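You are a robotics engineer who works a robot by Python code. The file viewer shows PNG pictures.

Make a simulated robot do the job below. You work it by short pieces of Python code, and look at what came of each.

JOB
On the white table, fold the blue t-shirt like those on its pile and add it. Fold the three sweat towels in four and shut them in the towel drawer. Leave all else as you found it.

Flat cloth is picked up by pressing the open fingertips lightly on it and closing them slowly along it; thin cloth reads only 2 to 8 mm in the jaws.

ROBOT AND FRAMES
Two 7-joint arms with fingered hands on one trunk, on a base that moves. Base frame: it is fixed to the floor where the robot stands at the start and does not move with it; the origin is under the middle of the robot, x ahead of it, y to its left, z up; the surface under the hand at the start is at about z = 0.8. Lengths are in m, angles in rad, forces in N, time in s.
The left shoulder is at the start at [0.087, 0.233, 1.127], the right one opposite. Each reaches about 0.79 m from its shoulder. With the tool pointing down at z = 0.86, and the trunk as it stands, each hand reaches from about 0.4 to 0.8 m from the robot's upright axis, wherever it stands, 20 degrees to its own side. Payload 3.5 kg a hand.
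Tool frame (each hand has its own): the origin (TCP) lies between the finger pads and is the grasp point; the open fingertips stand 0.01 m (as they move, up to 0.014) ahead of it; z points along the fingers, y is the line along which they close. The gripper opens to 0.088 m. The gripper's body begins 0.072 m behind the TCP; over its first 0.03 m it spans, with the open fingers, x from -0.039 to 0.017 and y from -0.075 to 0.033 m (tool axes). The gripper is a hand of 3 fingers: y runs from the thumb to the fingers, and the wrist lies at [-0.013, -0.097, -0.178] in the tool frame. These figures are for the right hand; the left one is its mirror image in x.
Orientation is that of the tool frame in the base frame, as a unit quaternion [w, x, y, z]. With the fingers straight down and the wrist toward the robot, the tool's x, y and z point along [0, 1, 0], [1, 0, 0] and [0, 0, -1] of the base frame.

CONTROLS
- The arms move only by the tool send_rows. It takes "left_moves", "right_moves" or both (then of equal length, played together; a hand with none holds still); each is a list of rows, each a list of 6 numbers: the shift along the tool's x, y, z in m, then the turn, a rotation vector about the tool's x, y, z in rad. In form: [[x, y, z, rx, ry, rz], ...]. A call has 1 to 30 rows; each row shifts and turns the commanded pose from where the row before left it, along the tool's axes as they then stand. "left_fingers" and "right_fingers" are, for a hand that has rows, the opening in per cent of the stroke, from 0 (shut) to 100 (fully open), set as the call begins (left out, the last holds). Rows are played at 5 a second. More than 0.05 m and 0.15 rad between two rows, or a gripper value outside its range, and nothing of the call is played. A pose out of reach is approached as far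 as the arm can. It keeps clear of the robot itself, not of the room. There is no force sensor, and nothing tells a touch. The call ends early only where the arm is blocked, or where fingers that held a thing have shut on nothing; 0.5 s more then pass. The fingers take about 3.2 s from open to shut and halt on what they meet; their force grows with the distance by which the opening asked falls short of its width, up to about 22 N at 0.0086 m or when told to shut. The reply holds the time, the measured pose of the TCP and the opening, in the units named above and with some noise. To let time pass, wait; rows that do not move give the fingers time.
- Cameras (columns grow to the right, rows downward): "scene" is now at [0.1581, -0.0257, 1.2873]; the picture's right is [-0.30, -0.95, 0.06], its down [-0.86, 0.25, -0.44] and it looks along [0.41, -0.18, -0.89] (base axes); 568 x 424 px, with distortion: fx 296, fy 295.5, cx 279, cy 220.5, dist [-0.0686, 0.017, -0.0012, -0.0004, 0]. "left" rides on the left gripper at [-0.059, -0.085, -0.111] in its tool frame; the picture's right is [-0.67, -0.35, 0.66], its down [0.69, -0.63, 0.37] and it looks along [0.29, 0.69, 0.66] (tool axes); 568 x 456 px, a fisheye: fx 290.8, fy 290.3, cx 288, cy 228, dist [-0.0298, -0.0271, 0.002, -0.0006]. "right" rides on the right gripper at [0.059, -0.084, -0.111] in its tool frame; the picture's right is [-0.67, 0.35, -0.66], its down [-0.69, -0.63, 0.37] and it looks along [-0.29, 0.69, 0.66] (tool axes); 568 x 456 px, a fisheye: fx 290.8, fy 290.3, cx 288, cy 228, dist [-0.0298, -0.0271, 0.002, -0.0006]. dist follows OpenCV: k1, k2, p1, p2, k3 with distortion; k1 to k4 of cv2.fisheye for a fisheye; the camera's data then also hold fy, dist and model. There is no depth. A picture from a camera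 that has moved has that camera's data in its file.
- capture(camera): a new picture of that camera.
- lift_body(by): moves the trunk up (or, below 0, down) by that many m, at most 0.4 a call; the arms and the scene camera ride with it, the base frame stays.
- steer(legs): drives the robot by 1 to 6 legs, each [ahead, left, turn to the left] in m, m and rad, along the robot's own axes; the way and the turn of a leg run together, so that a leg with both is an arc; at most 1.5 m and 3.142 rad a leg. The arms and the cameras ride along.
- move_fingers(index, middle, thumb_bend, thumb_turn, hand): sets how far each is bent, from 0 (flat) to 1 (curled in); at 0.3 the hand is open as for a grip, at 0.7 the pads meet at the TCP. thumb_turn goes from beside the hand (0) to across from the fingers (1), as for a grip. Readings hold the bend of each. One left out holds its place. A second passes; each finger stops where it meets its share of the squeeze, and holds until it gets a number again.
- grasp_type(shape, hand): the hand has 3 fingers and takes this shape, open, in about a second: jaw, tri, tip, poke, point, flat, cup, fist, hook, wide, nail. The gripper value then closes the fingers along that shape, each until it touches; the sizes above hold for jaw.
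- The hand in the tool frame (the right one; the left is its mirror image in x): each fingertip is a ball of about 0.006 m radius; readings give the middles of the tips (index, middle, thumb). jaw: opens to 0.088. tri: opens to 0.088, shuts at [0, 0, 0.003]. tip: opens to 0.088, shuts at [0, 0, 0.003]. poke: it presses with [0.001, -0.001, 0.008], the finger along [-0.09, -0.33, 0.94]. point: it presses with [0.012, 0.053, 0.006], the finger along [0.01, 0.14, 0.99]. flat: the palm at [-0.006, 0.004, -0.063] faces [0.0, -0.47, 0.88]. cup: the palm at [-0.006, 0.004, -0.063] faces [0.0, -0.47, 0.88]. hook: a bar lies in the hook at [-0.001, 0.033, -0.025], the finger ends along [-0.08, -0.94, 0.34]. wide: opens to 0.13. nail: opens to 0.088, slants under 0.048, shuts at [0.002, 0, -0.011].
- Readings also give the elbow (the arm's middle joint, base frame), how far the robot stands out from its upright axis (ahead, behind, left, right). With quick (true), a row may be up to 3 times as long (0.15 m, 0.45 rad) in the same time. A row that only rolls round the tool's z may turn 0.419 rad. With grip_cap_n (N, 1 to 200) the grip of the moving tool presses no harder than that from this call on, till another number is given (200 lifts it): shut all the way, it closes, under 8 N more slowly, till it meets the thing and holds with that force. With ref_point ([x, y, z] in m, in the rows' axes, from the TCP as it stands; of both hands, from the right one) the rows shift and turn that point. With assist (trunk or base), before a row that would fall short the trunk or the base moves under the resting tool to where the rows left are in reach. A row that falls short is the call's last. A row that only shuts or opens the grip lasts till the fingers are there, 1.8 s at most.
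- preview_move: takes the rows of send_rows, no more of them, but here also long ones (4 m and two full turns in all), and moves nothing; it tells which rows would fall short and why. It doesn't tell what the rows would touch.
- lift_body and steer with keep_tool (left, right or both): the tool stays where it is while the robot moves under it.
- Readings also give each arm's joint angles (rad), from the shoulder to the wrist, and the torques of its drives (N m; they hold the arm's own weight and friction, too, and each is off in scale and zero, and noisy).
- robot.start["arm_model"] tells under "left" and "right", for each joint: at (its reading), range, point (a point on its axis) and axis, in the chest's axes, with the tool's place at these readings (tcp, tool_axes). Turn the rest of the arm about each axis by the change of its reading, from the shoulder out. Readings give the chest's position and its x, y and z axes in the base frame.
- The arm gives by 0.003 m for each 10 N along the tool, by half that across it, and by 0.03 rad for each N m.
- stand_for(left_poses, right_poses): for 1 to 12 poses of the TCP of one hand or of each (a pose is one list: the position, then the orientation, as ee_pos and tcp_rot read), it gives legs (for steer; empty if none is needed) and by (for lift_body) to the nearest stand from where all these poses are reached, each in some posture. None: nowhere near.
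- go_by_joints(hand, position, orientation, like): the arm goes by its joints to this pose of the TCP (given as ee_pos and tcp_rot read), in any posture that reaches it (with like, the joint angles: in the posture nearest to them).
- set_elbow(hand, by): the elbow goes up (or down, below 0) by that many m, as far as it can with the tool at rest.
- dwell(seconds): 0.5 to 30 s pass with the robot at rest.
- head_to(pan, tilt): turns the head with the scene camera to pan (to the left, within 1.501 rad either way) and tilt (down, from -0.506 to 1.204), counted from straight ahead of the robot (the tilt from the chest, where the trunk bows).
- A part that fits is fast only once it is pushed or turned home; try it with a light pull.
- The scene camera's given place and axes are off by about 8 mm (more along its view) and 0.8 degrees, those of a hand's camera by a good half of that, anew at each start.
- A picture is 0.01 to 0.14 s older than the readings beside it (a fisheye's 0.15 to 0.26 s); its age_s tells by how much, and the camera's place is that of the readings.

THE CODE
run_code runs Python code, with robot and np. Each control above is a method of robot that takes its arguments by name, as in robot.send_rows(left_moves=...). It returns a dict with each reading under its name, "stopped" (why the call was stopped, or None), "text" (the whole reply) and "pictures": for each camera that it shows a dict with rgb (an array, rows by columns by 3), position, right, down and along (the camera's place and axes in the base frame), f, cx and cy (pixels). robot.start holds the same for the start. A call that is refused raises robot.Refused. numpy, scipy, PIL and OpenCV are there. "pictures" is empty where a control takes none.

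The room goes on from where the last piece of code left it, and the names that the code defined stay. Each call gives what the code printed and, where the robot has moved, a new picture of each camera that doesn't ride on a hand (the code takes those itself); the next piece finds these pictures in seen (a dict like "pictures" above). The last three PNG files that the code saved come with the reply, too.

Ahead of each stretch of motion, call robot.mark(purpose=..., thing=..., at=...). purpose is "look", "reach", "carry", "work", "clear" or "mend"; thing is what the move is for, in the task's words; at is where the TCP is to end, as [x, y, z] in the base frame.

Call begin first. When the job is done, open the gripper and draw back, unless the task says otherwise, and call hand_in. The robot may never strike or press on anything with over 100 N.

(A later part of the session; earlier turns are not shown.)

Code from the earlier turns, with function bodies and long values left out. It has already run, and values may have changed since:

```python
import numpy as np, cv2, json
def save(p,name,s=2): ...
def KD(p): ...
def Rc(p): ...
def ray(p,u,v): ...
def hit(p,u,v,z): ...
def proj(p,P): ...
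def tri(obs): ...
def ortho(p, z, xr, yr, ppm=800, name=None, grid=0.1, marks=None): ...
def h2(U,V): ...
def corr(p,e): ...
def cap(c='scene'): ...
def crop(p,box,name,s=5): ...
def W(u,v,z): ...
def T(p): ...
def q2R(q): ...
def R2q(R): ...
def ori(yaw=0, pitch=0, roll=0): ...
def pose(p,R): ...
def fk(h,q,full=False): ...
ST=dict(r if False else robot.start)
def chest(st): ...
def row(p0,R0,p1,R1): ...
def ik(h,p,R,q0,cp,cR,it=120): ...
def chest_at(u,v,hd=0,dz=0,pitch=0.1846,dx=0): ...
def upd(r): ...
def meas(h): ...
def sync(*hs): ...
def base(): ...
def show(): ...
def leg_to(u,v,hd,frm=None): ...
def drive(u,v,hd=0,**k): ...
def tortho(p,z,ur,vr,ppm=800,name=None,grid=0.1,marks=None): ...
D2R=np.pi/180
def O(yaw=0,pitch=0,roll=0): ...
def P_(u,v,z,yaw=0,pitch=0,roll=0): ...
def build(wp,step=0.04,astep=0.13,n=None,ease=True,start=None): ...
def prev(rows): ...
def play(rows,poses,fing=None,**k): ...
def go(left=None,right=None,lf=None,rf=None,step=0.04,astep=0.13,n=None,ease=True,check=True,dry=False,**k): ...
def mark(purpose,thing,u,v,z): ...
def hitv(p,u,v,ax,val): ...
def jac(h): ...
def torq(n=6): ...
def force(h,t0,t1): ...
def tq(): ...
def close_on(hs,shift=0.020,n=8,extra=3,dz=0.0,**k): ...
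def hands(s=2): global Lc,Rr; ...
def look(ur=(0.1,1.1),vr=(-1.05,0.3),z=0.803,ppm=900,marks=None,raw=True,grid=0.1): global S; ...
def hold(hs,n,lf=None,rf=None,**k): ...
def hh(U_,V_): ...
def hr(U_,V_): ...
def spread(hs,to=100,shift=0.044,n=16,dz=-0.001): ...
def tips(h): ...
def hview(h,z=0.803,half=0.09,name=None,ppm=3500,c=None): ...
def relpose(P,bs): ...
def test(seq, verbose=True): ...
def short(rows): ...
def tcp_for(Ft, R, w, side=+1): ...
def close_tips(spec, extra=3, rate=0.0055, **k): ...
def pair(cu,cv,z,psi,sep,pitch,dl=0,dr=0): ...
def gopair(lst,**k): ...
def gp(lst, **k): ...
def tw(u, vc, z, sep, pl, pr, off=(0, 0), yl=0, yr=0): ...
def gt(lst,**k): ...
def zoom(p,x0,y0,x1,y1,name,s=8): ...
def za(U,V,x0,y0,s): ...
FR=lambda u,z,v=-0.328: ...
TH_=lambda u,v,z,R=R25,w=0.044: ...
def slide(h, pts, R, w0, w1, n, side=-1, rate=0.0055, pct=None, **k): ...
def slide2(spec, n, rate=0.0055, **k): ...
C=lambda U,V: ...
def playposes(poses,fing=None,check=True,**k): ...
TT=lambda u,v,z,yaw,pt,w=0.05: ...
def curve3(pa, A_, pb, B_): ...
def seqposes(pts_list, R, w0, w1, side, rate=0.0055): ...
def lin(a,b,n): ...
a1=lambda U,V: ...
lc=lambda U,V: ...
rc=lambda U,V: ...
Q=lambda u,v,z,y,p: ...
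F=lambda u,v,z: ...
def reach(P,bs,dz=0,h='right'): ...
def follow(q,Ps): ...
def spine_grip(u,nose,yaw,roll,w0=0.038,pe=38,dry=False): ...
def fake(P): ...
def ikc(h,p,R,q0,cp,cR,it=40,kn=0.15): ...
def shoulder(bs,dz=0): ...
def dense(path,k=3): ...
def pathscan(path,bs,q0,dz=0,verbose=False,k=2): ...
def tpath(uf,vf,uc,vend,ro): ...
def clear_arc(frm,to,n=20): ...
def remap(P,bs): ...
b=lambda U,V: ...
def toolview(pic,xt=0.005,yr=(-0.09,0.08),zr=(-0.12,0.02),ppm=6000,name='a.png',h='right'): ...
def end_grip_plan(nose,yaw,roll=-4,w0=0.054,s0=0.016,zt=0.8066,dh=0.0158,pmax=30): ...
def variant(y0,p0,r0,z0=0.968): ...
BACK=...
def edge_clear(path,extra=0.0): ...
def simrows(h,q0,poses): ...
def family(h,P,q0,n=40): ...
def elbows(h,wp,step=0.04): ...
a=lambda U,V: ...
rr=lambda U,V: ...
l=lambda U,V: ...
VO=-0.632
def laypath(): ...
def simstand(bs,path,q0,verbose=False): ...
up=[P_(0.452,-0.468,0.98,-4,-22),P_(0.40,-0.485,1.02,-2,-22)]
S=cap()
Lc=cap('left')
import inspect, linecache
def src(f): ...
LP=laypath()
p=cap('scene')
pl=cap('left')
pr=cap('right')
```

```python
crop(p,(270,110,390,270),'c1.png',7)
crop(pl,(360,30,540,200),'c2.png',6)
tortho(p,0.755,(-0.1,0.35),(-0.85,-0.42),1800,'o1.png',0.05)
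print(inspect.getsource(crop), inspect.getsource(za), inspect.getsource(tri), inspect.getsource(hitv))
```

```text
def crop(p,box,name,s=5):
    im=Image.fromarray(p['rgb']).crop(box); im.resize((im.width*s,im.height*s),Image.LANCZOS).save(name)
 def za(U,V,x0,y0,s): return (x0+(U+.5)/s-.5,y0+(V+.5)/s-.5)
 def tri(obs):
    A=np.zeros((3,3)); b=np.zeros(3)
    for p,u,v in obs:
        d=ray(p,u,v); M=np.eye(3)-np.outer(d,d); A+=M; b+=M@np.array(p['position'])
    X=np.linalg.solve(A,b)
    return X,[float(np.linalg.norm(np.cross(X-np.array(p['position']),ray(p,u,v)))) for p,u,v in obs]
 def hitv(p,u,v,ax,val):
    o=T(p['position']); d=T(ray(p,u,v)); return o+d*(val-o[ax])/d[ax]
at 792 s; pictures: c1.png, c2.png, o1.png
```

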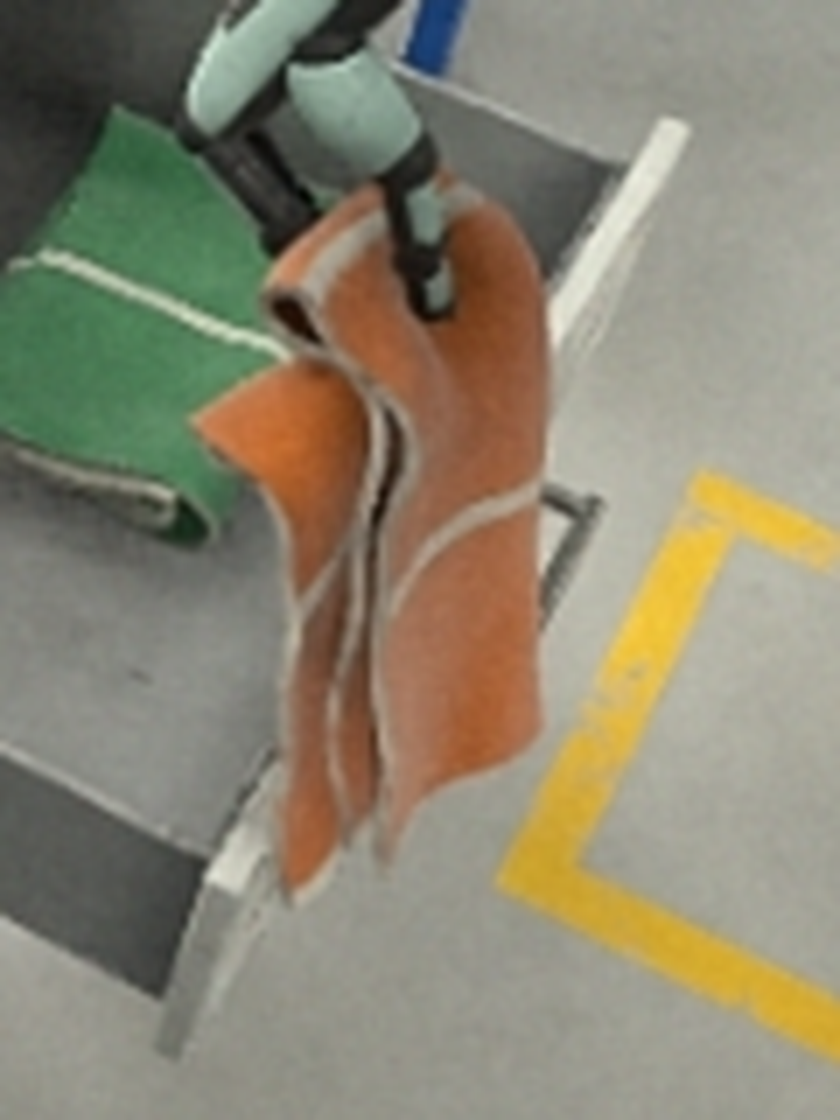

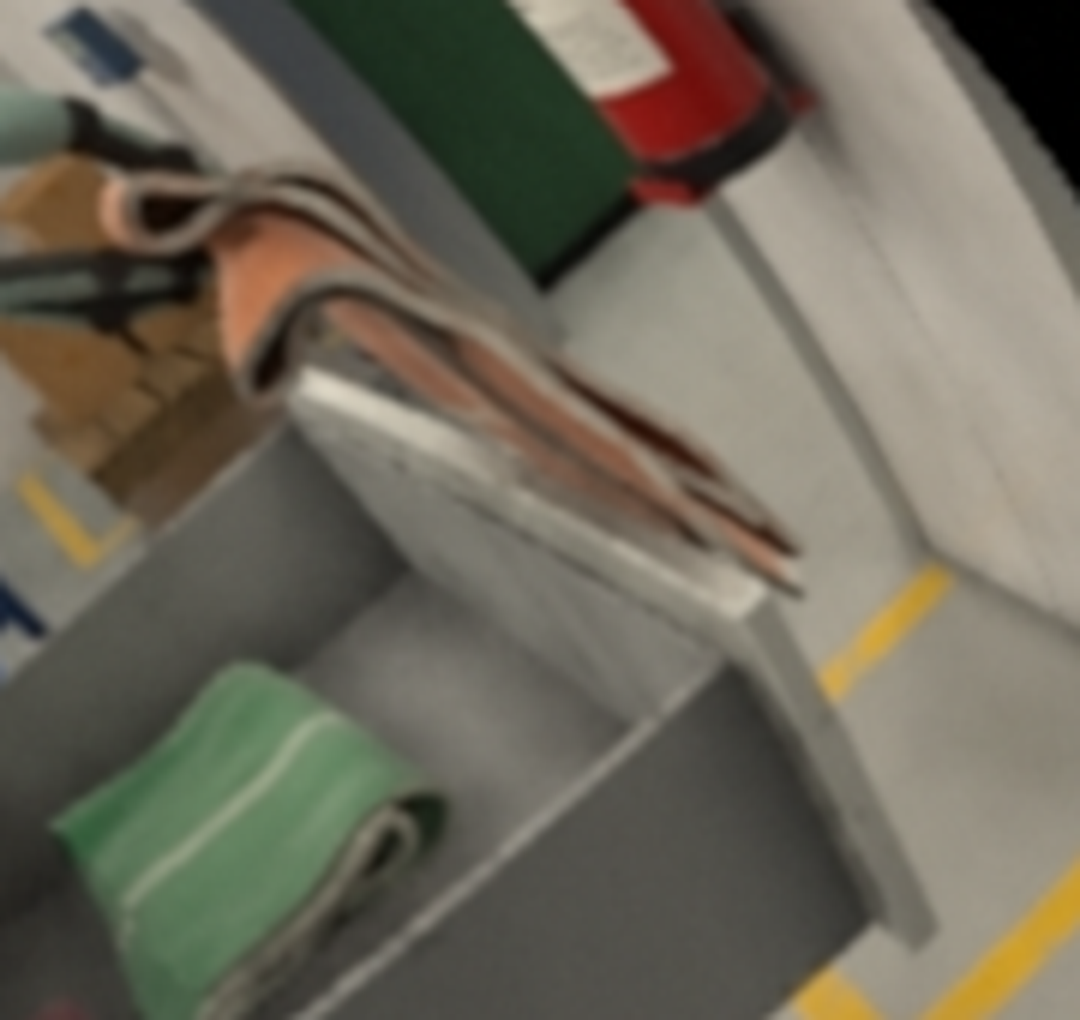

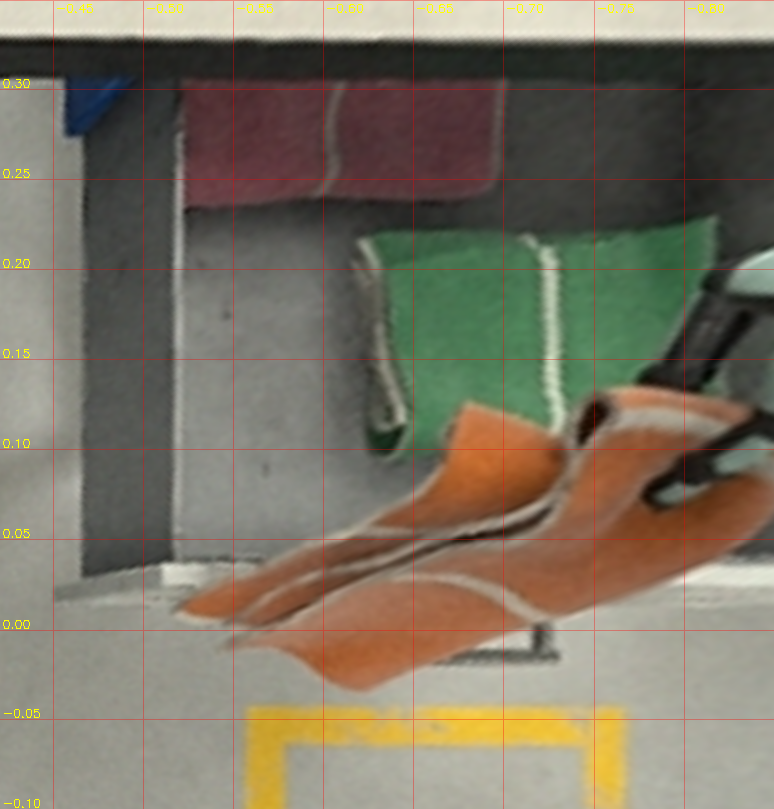

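```python
mark('carry','orange sweat towel',0.231,VO,0.68)
r=go(right=LP[4:6],step=0.022)
show()
p=cap('scene'); crop(p,(200,90,380,270),'c1.png',6)
pl=cap('left'); crop(pl,(330,60,540,270),'c2.png',5)
pr=cap('right'); save(pr,'r.png')
```

```text
t 794.8 base [-0.146 -0.085] -0.318 chest [-0.124 -0.095  1.116] pitch 0.183
  left [ 0.2365 -0.2447  0.9192] cmd [ 0.2347 -0.2439  0.92  ] w 0.0334 z [ 0.09 -0.42 -0.91] y [ 0.18 -0.89  0.42] elb [0.28 0.09 1.27] q [ 2.19  0.77 -2.26  2.28  2.52  0.79 -0.93]
  right [ 0.177  -0.6327  0.7432] cmd [ 0.175 -0.632  0.745] w 0.0 z [-0.62  0.   -0.79] y [ 0.79  0.   -0.62] elb [-0.07 -0.6   1.  ] q [ 0.77  1.06 -0.65  1.31  1.74 -1.74  0.49]
at 795 s; pictures: scene, c1.png, c2.png, r.png
```

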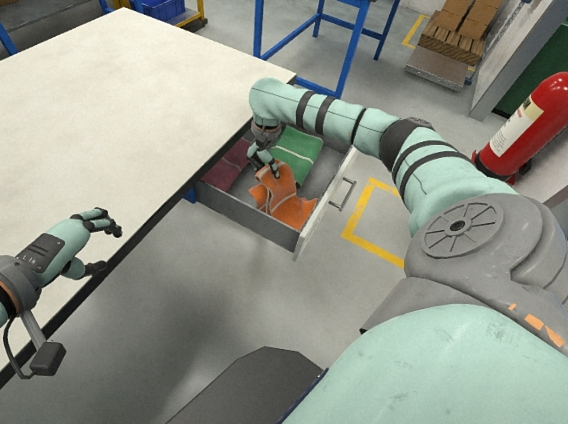

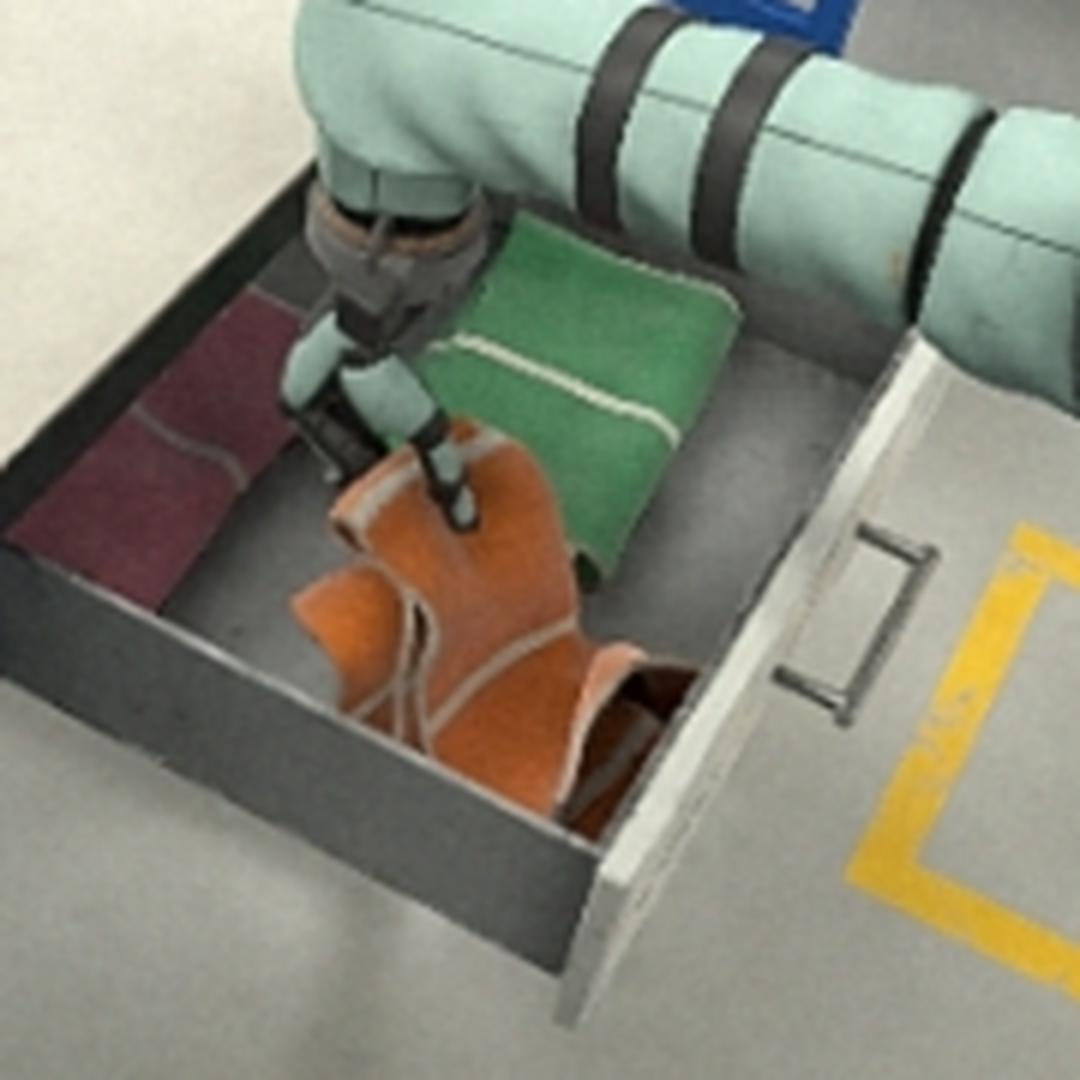

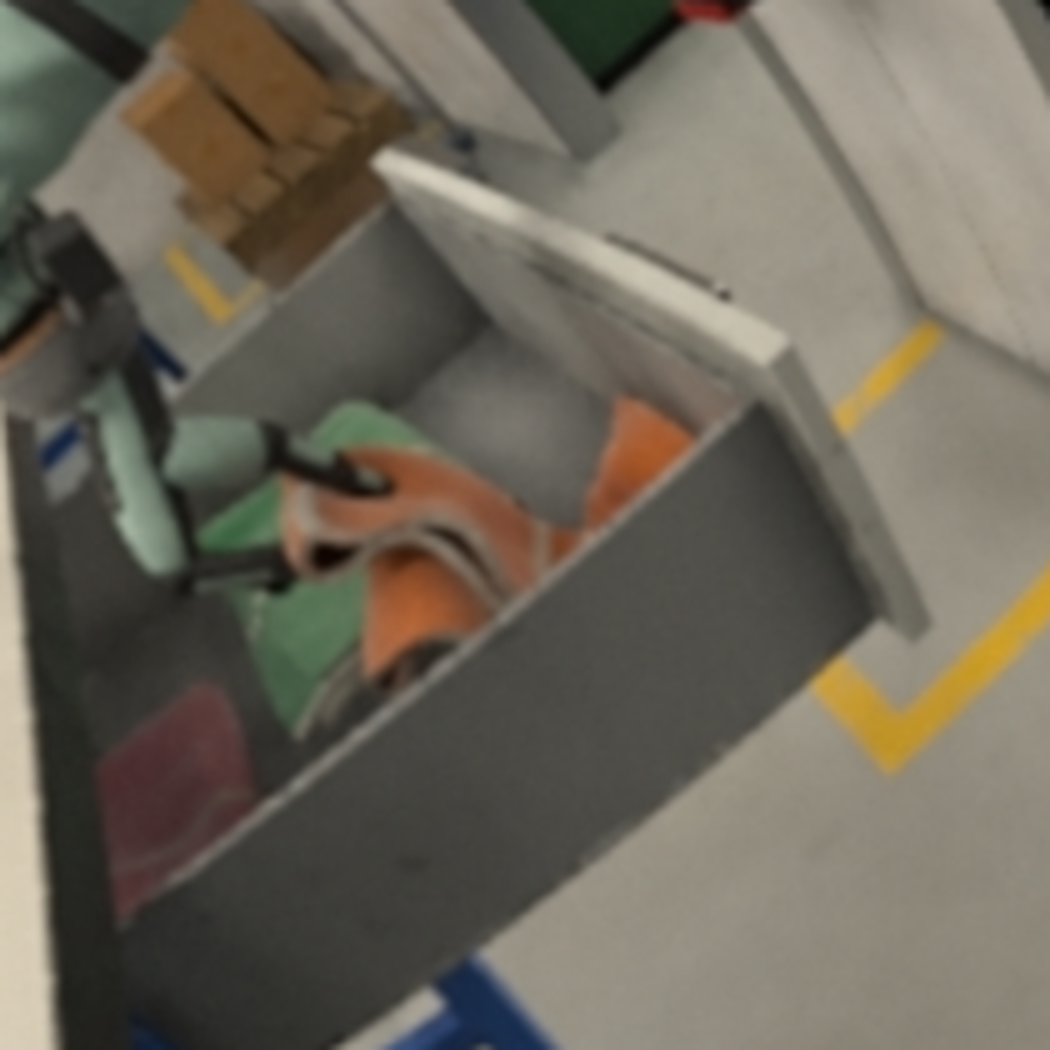

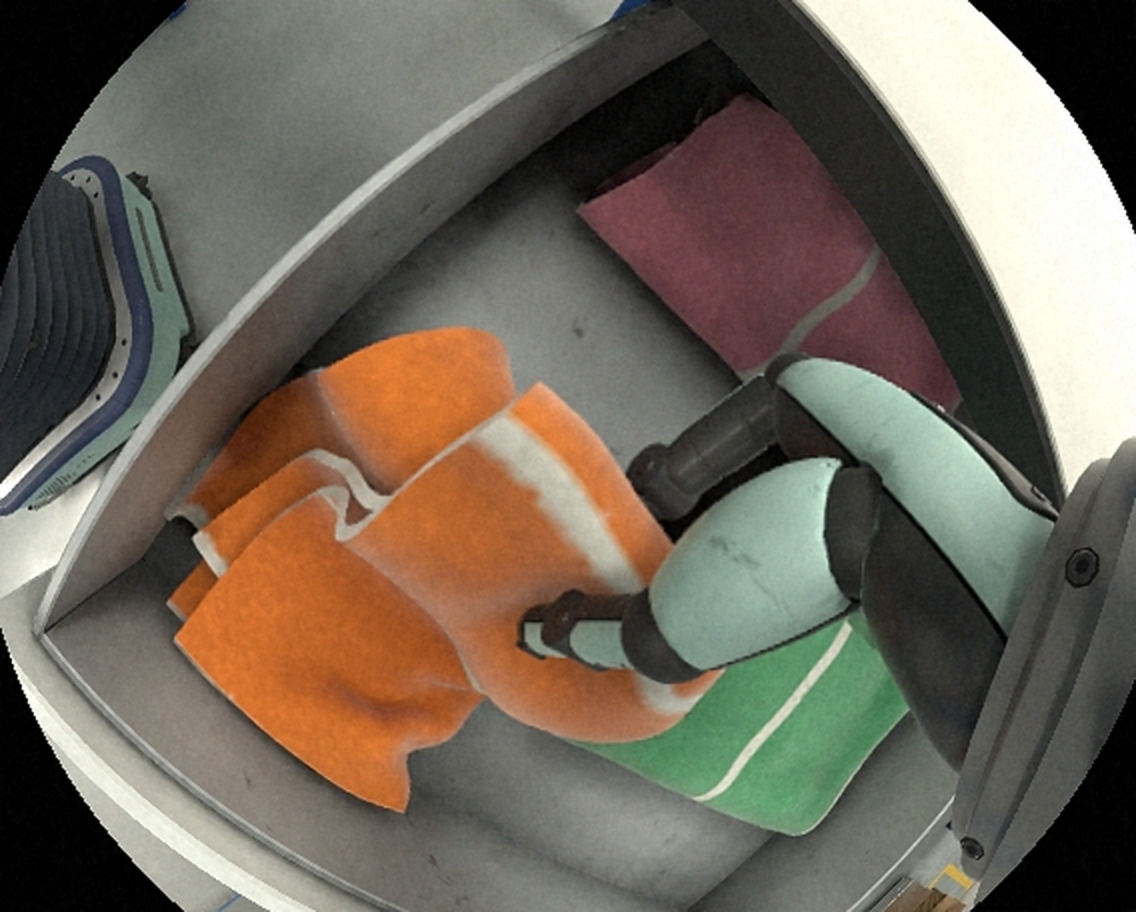

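```python
for pit in(-38,-34,-28,-22,-15,-8,0):
    print(pit,[ (u,float(edge_clear([P_(u,VO,0.69,0,pit)])[-1])) for u in(0.22,0.235,0.25,0.265,0.28)])
print(BACK)
```

```text
-38 [(0.22, 0.013), (0.235, 0.0), (0.25, 0.0), (0.265, 0.0), (0.28, 0.0)]
-34 [(0.22, 0.016), (0.235, 0.003), (0.25, 0.0), (0.265, 0.0), (0.28, 0.0)]
-28 [(0.22, 0.02), (0.235, 0.006), (0.25, 0.0), (0.265, 0.0), (0.28, 0.0)]
-22 [(0.22, 0.024), (0.235, 0.01), (0.25, 0.0), (0.265, 0.0), (0.28, 0.0)]
-15 [(0.22, 0.027), (0.235, 0.014), (0.25, 0.002), (0.265, 0.0), (0.28, 0.0)]
-8 [(0.22, 0.03), (0.235, 0.018), (0.25, 0.005), (0.265, 0.0), (0.28, 0.0)]
0 [(0.22, 0.035), (0.235, 0.021), (0.25, 0.009), (0.265, 0.0), (0.28, 0.0)]
[[ 0.012  0.006]
 [ 0.027 -0.005]
 [ 0.043 -0.022]
 [ 0.045 -0.062]
 [ 0.036 -0.073]
 [ 0.021 -0.087]
 [ 0.    -0.101]
 [-0.02  -0.11 ]
 [-0.018 -0.125]
 [-0.028 -0.15 ]
 [-0.045 -0.18 ]]
at 795 s; pictures: none, as the robot has not moved
```

```python
path=[P_(0.20,VO,0.728,0,-37),P_(0.222,VO,0.705,0,-33)]
print(edge_clear(path))
t0=tq()
r=go(right=path,step=0.016)
show(); print(force('right',t0,tq()))
p=cap('scene'); crop(p,(200,90,380,270),'c1.png',6)
pl=cap('left'); crop(pl,(330,60,540,270),'c2.png',5)
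pr=cap('right'); save(pr,'r.png')
```

```text
[0.049 0.043 0.037 0.031 0.025 0.021 0.017 0.013 0.01 ]
t 796.8 base [-0.146 -0.085] -0.318 chest [-0.124 -0.095  1.116] pitch 0.183
  left [ 0.2366 -0.2446  0.9192] cmd [ 0.2347 -0.2439  0.92  ] w 0.0334 z [ 0.09 -0.42 -0.91] y [ 0.18 -0.89  0.42] elb [0.28 0.09 1.27] q [ 2.19  0.76 -2.26  2.28  2.52  0.79 -0.93]
  right [ 0.2234 -0.6326  0.7038] cmd [ 0.222 -0.632  0.705] w 0.0 z [-0.55  0.   -0.83] y [ 0.83  0.   -0.55] elb [-0.03 -0.58  0.97] q [ 0.83  0.9  -0.65  1.07  1.58 -1.58  0.32]
[-1.2194 -0.4571 -0.3743]
at 797 s; pictures: scene, c1.png, c2.png, r.png
```

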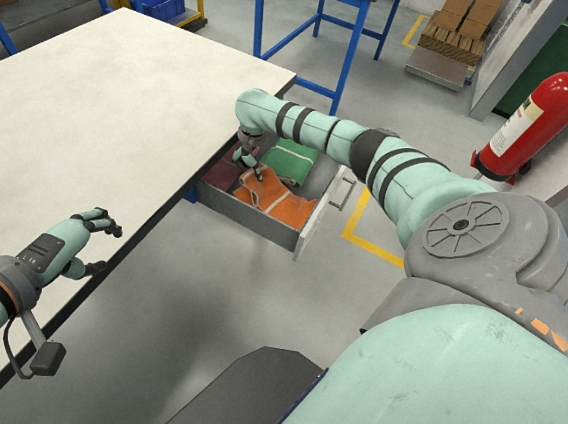

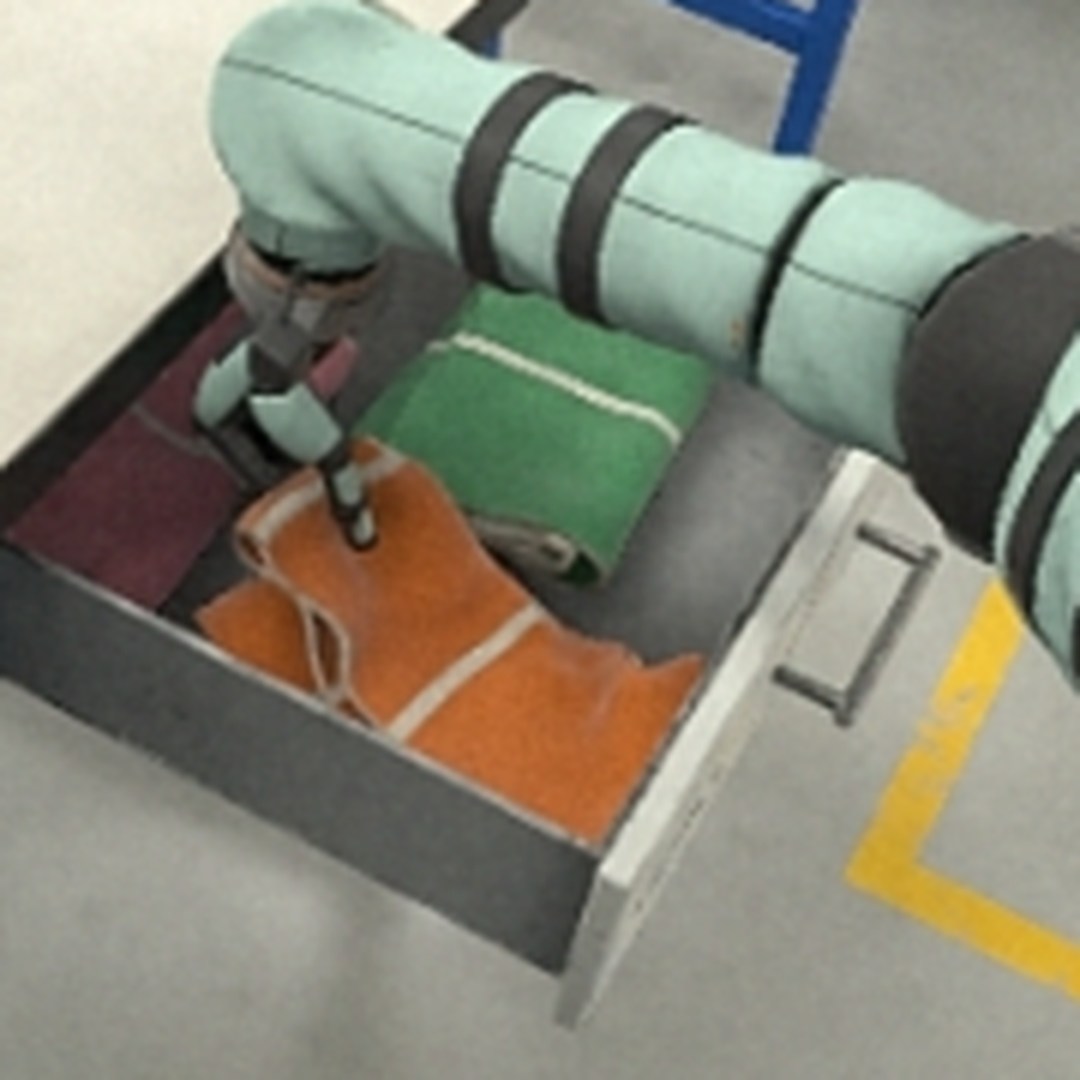

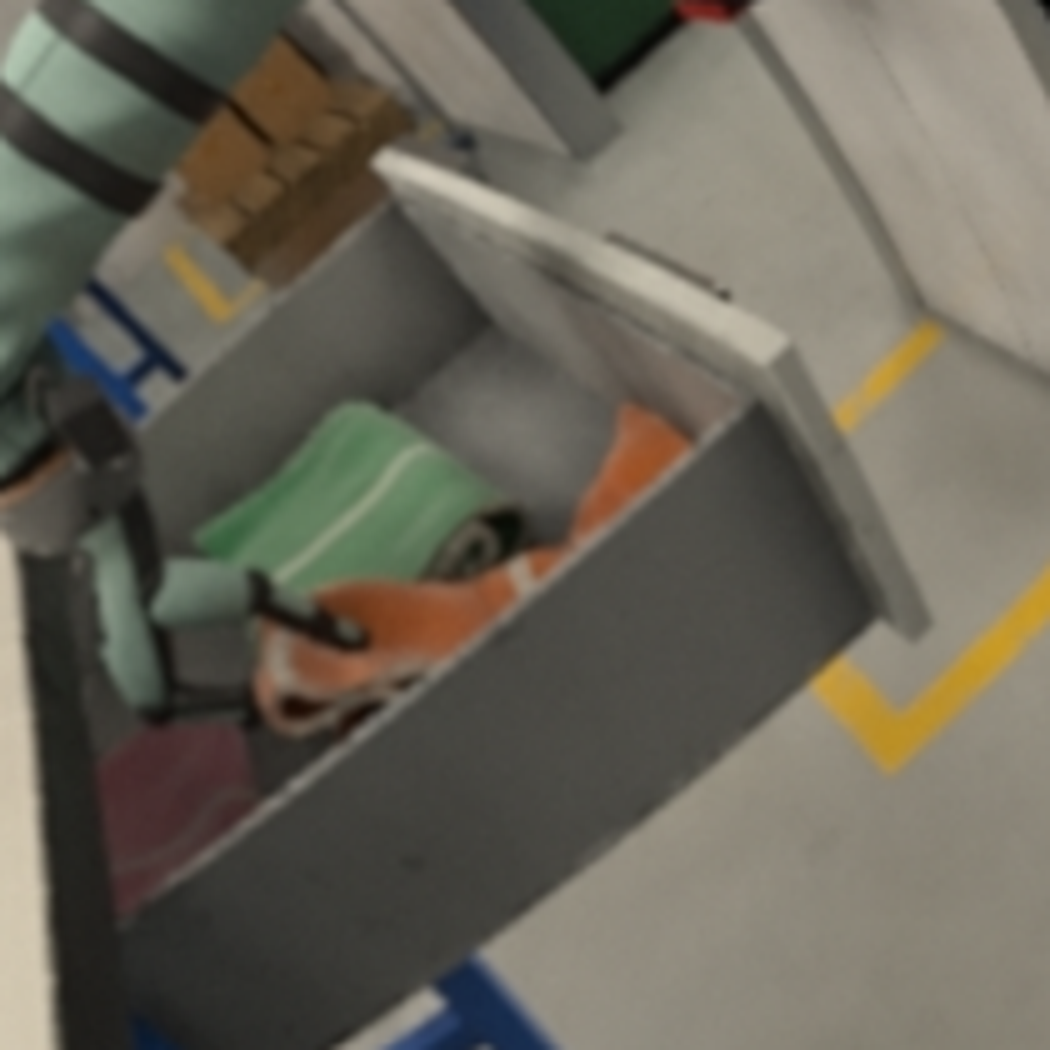

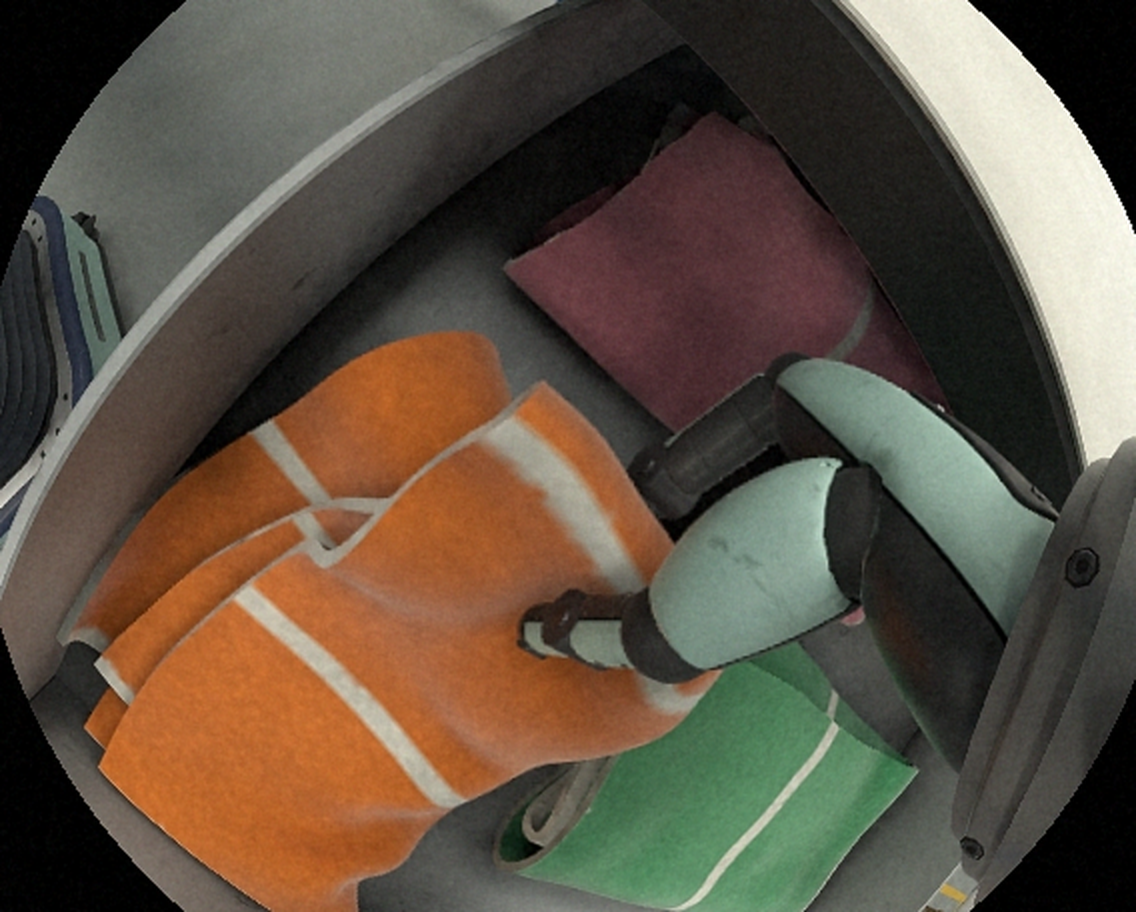

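```python
tortho(pr,0.652,(-0.02,0.36),(-0.80,-0.46),2400,'o1.png',0.05)
tortho(p,0.655,(-0.02,0.36),(-0.80,-0.46),2400,'o2.png',0.05)
```

```text
at 797 s; pictures: o1.png, o2.png
```

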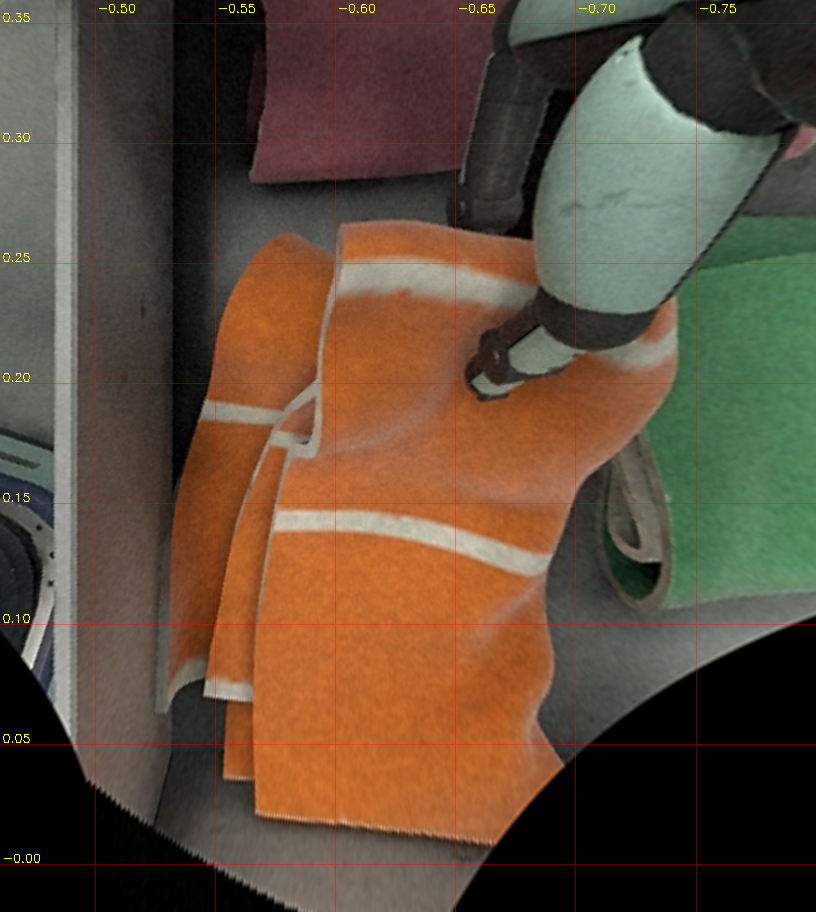

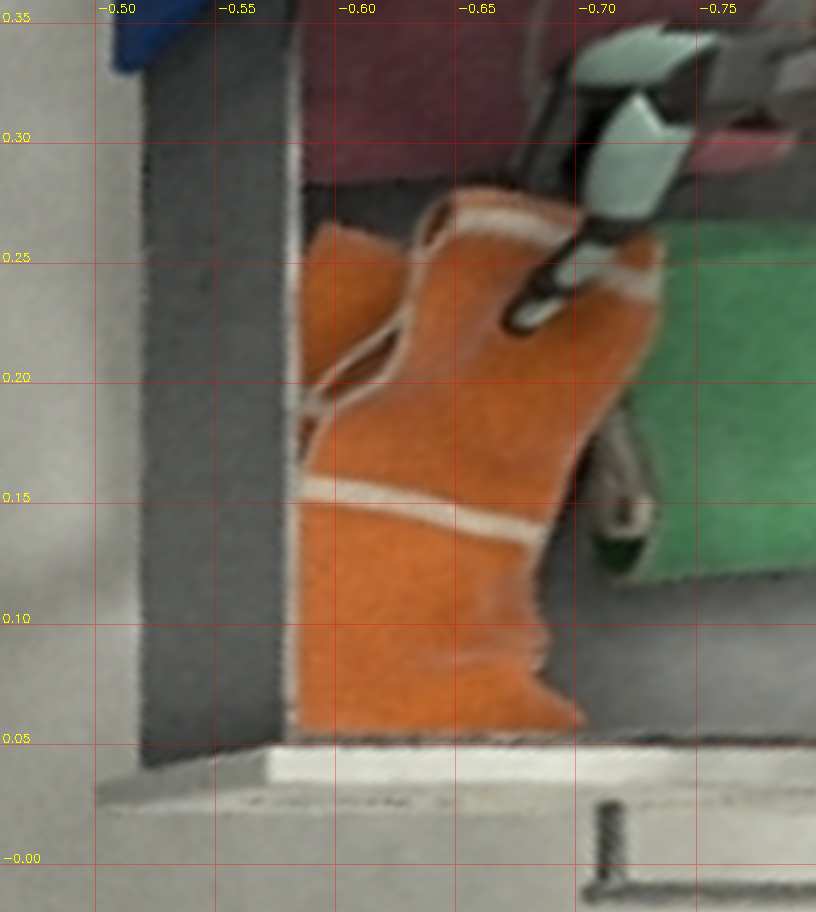

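```python
A1=P_(0.229,-0.624,0.690,6,-27)
A2=P_(0.238,-0.623,0.686,6,-16)
A3=P_(0.246,-0.623,0.686,6,-4)
print(edge_clear([A1]))
print(edge_clear([A1,A2,A3],0.03))
for P,w in((A1,0.009),(A2,0.04),(A3,0.07)):
    print(T(P[0]+P[1]@np.array([0,0.006+w/2,0.003])).round(3),T(P[0]+P[1]@np.array([0,-0.006-w/2,0.003])).round(3))
go(right=[A1,A2,A3],step=0.01,dry=True)
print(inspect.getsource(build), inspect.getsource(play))
```

```text
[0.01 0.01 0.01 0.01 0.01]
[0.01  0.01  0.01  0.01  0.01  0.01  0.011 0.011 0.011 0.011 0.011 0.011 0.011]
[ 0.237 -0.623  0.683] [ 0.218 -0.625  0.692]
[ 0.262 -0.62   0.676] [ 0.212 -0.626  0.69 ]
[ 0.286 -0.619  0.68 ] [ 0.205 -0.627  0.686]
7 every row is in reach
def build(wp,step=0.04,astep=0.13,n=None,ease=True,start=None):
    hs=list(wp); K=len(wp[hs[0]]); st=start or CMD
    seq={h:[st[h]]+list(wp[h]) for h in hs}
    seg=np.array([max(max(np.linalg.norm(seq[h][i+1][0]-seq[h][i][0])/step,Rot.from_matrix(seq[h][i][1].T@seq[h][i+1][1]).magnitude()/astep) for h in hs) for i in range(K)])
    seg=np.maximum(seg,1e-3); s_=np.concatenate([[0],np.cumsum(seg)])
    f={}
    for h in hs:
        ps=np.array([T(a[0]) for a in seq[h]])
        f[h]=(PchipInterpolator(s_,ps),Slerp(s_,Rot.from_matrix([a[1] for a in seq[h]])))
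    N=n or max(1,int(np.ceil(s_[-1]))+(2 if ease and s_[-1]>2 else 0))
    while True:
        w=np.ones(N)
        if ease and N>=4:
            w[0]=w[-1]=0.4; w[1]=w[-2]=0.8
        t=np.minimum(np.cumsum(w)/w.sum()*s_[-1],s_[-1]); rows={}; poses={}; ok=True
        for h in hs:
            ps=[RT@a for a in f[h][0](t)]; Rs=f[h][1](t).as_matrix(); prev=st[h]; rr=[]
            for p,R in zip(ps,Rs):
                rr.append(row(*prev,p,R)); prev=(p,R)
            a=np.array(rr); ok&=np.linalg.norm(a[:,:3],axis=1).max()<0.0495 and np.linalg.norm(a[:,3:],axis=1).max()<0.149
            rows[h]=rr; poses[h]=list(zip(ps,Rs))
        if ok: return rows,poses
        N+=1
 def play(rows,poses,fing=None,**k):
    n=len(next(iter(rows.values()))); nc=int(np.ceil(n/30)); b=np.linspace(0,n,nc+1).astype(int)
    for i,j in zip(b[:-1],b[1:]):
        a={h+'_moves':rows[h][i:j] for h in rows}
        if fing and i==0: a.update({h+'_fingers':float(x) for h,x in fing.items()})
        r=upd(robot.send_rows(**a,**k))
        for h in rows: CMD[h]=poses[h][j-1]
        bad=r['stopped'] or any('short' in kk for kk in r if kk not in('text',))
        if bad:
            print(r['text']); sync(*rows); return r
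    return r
at 797 s; pictures: scene
```

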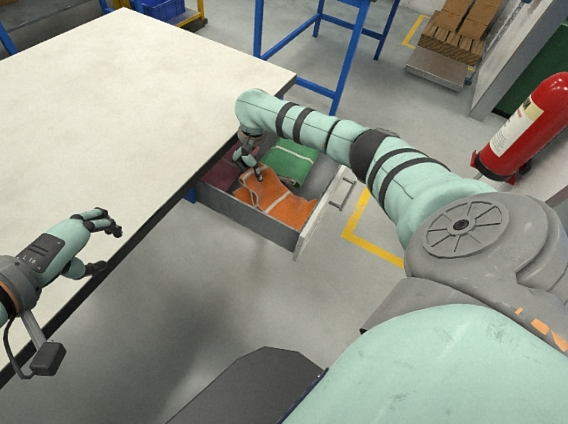

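```python
mark('carry','orange sweat towel',0.229,-0.624,0.690)
r=go(right=[A1],n=3,ease=False)
pr0=cap('right'); save(pr0,'r0.png')
mark('clear','orange sweat towel',0.246,-0.623,0.686)
t0=tq()
r=go(right=[A2,A3],n=11,ease=False,rf=80)
show(); print(force('right',t0,tq()))
p=cap('scene'); crop(p,(200,90,380,270),'c1.png',6)
pr=cap('right'); save(pr,'r.png')
```

```text
t 800.6 base [-0.146 -0.085] -0.318 chest [-0.124 -0.095  1.116] pitch 0.182
  left [ 0.2366 -0.2446  0.9191] cmd [ 0.2347 -0.2439  0.92  ] w 0.0334 z [ 0.09 -0.42 -0.91] y [ 0.18 -0.89  0.42] elb [0.28 0.09 1.27] q [ 2.19  0.77 -2.25  2.28  2.52  0.79 -0.93]
  right [ 0.2478 -0.6237  0.6844] cmd [ 0.246 -0.623  0.686] w 0.0673 z [-0.07 -0.01 -1.  ] y [ 0.99  0.1  -0.07] elb [-0.11 -0.58  0.94] q [ 0.52  0.92 -0.44  1.3   1.43 -0.96 -0.07]
[ 1.9937 -0.6679 -1.4284]
at 801 s; pictures: scene, r0.png, c1.png, r.png
```

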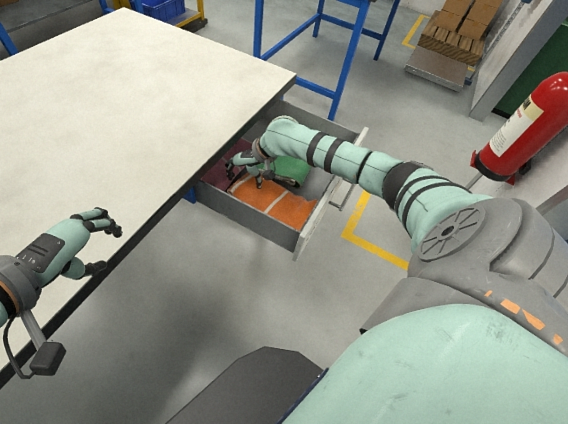

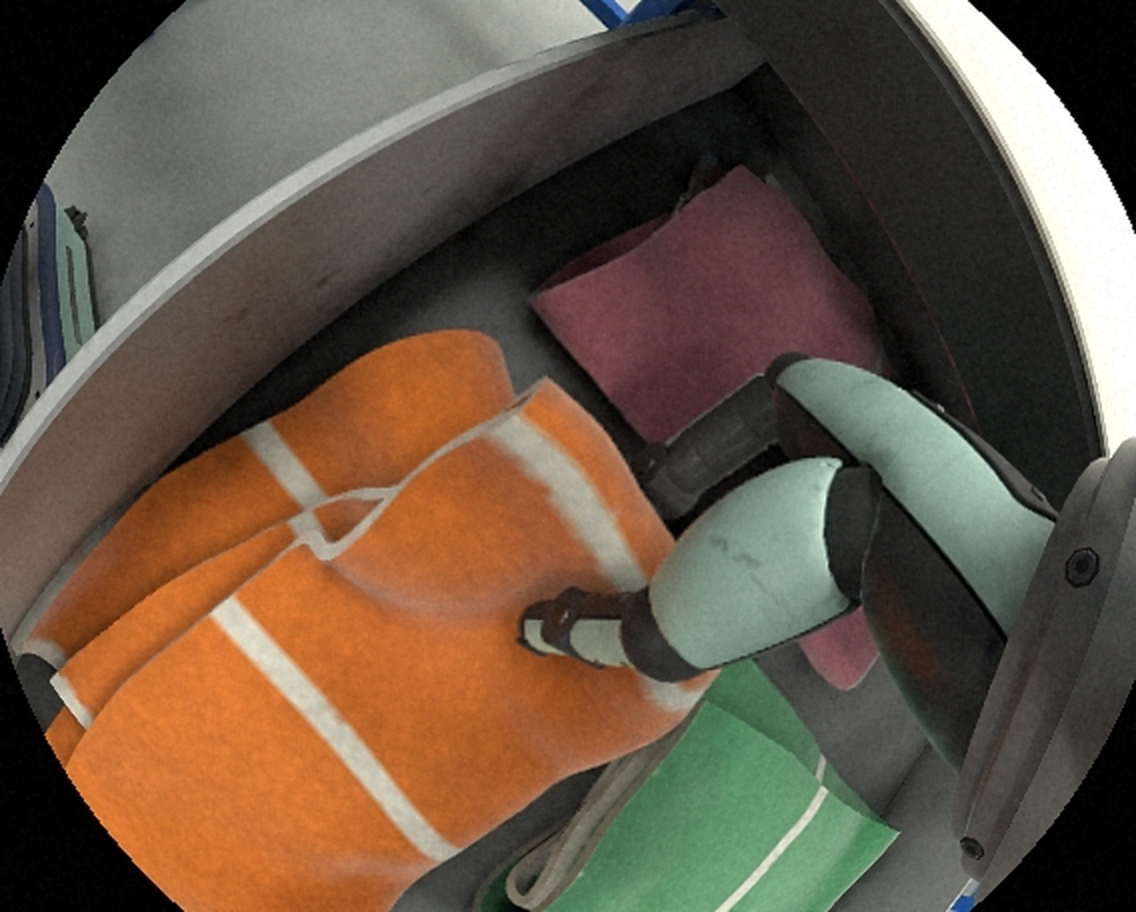

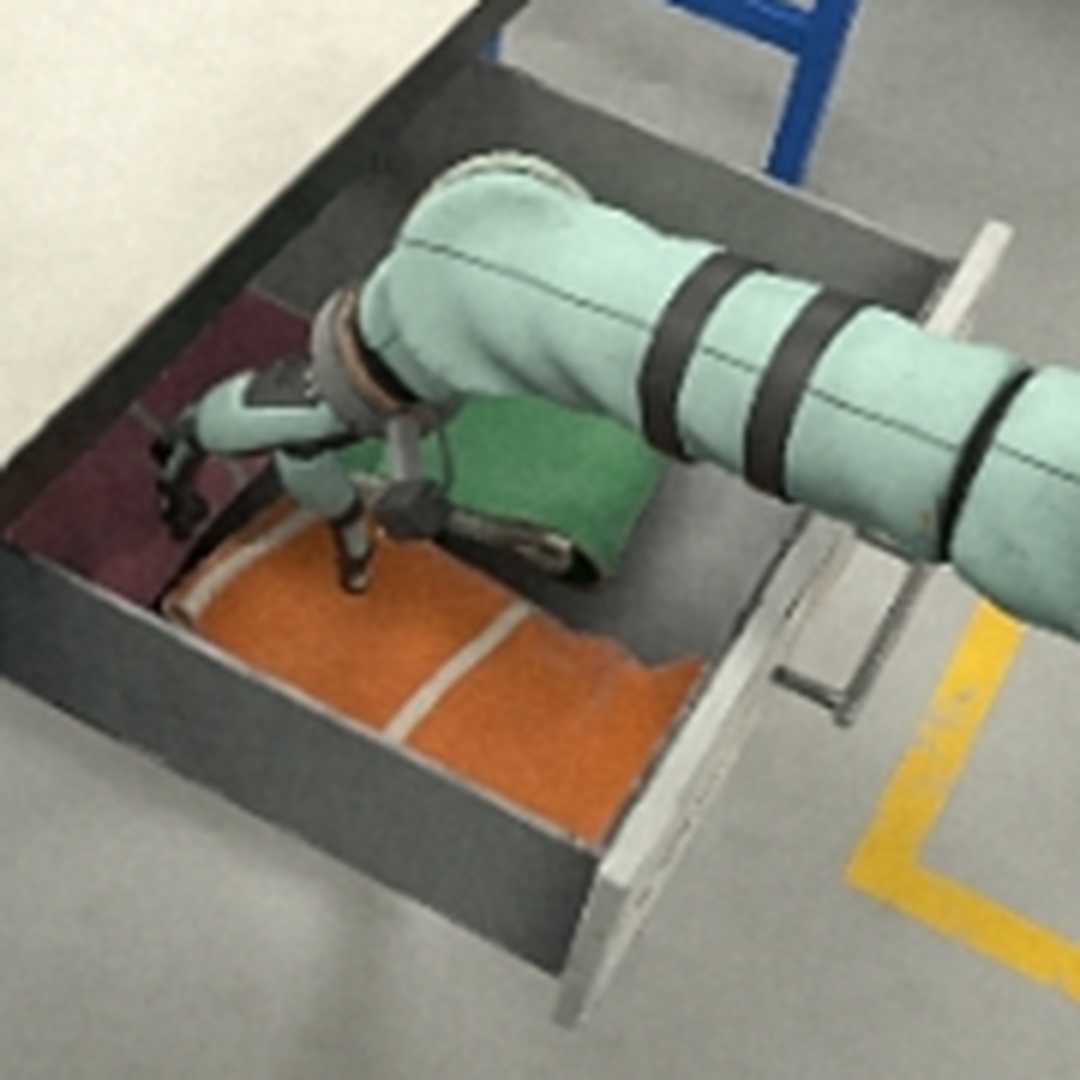

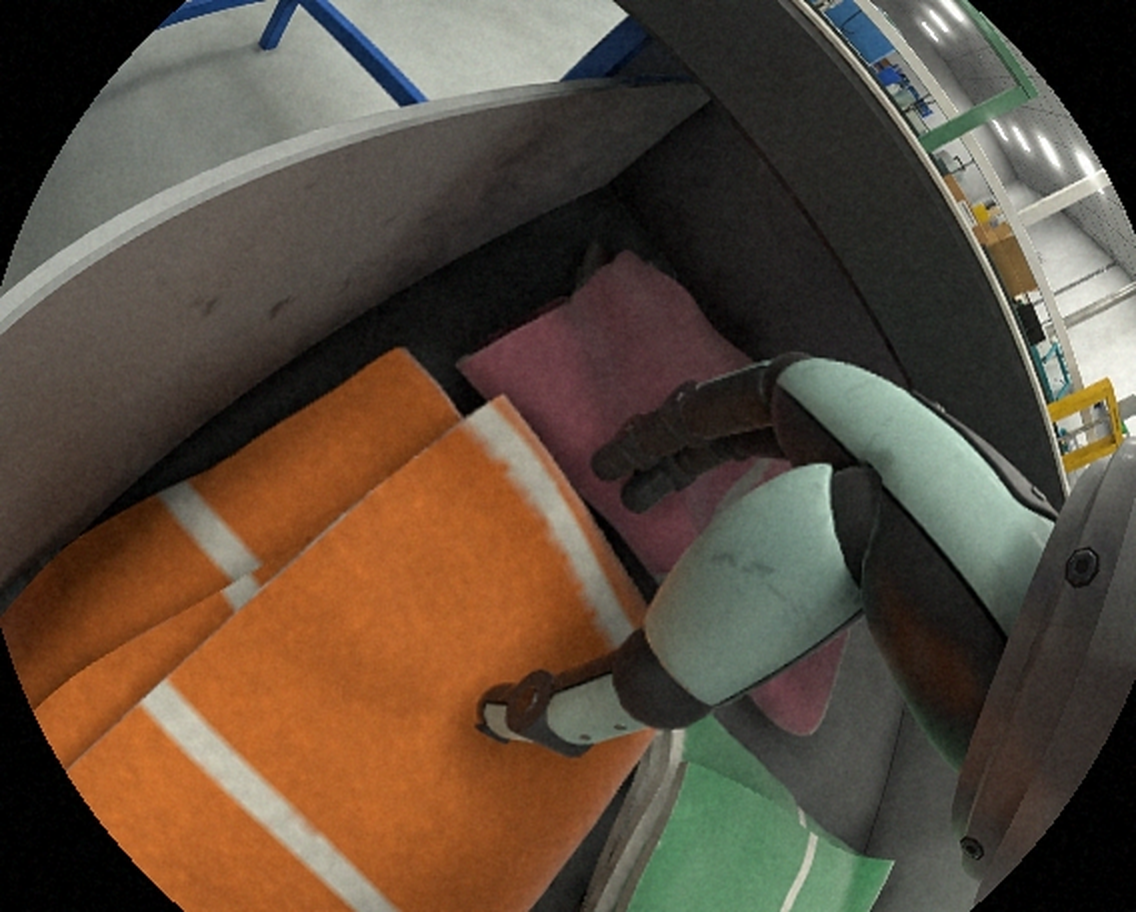

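```python
tortho(pr,0.655,(-0.02,0.50),(-0.82,-0.46),2000,'o1.png',0.05)
tortho(p,0.662,(-0.02,0.36),(-0.80,-0.46),2400,'o2.png',0.05)
pl=cap('left'); crop(pl,(330,120,500,270),'c2.png',6)
print(T(pr['position']))
```

```text
[ 0.1647 -0.5721  0.7989]
at 801 s; pictures: o1.png, o2.png, c2.png
```

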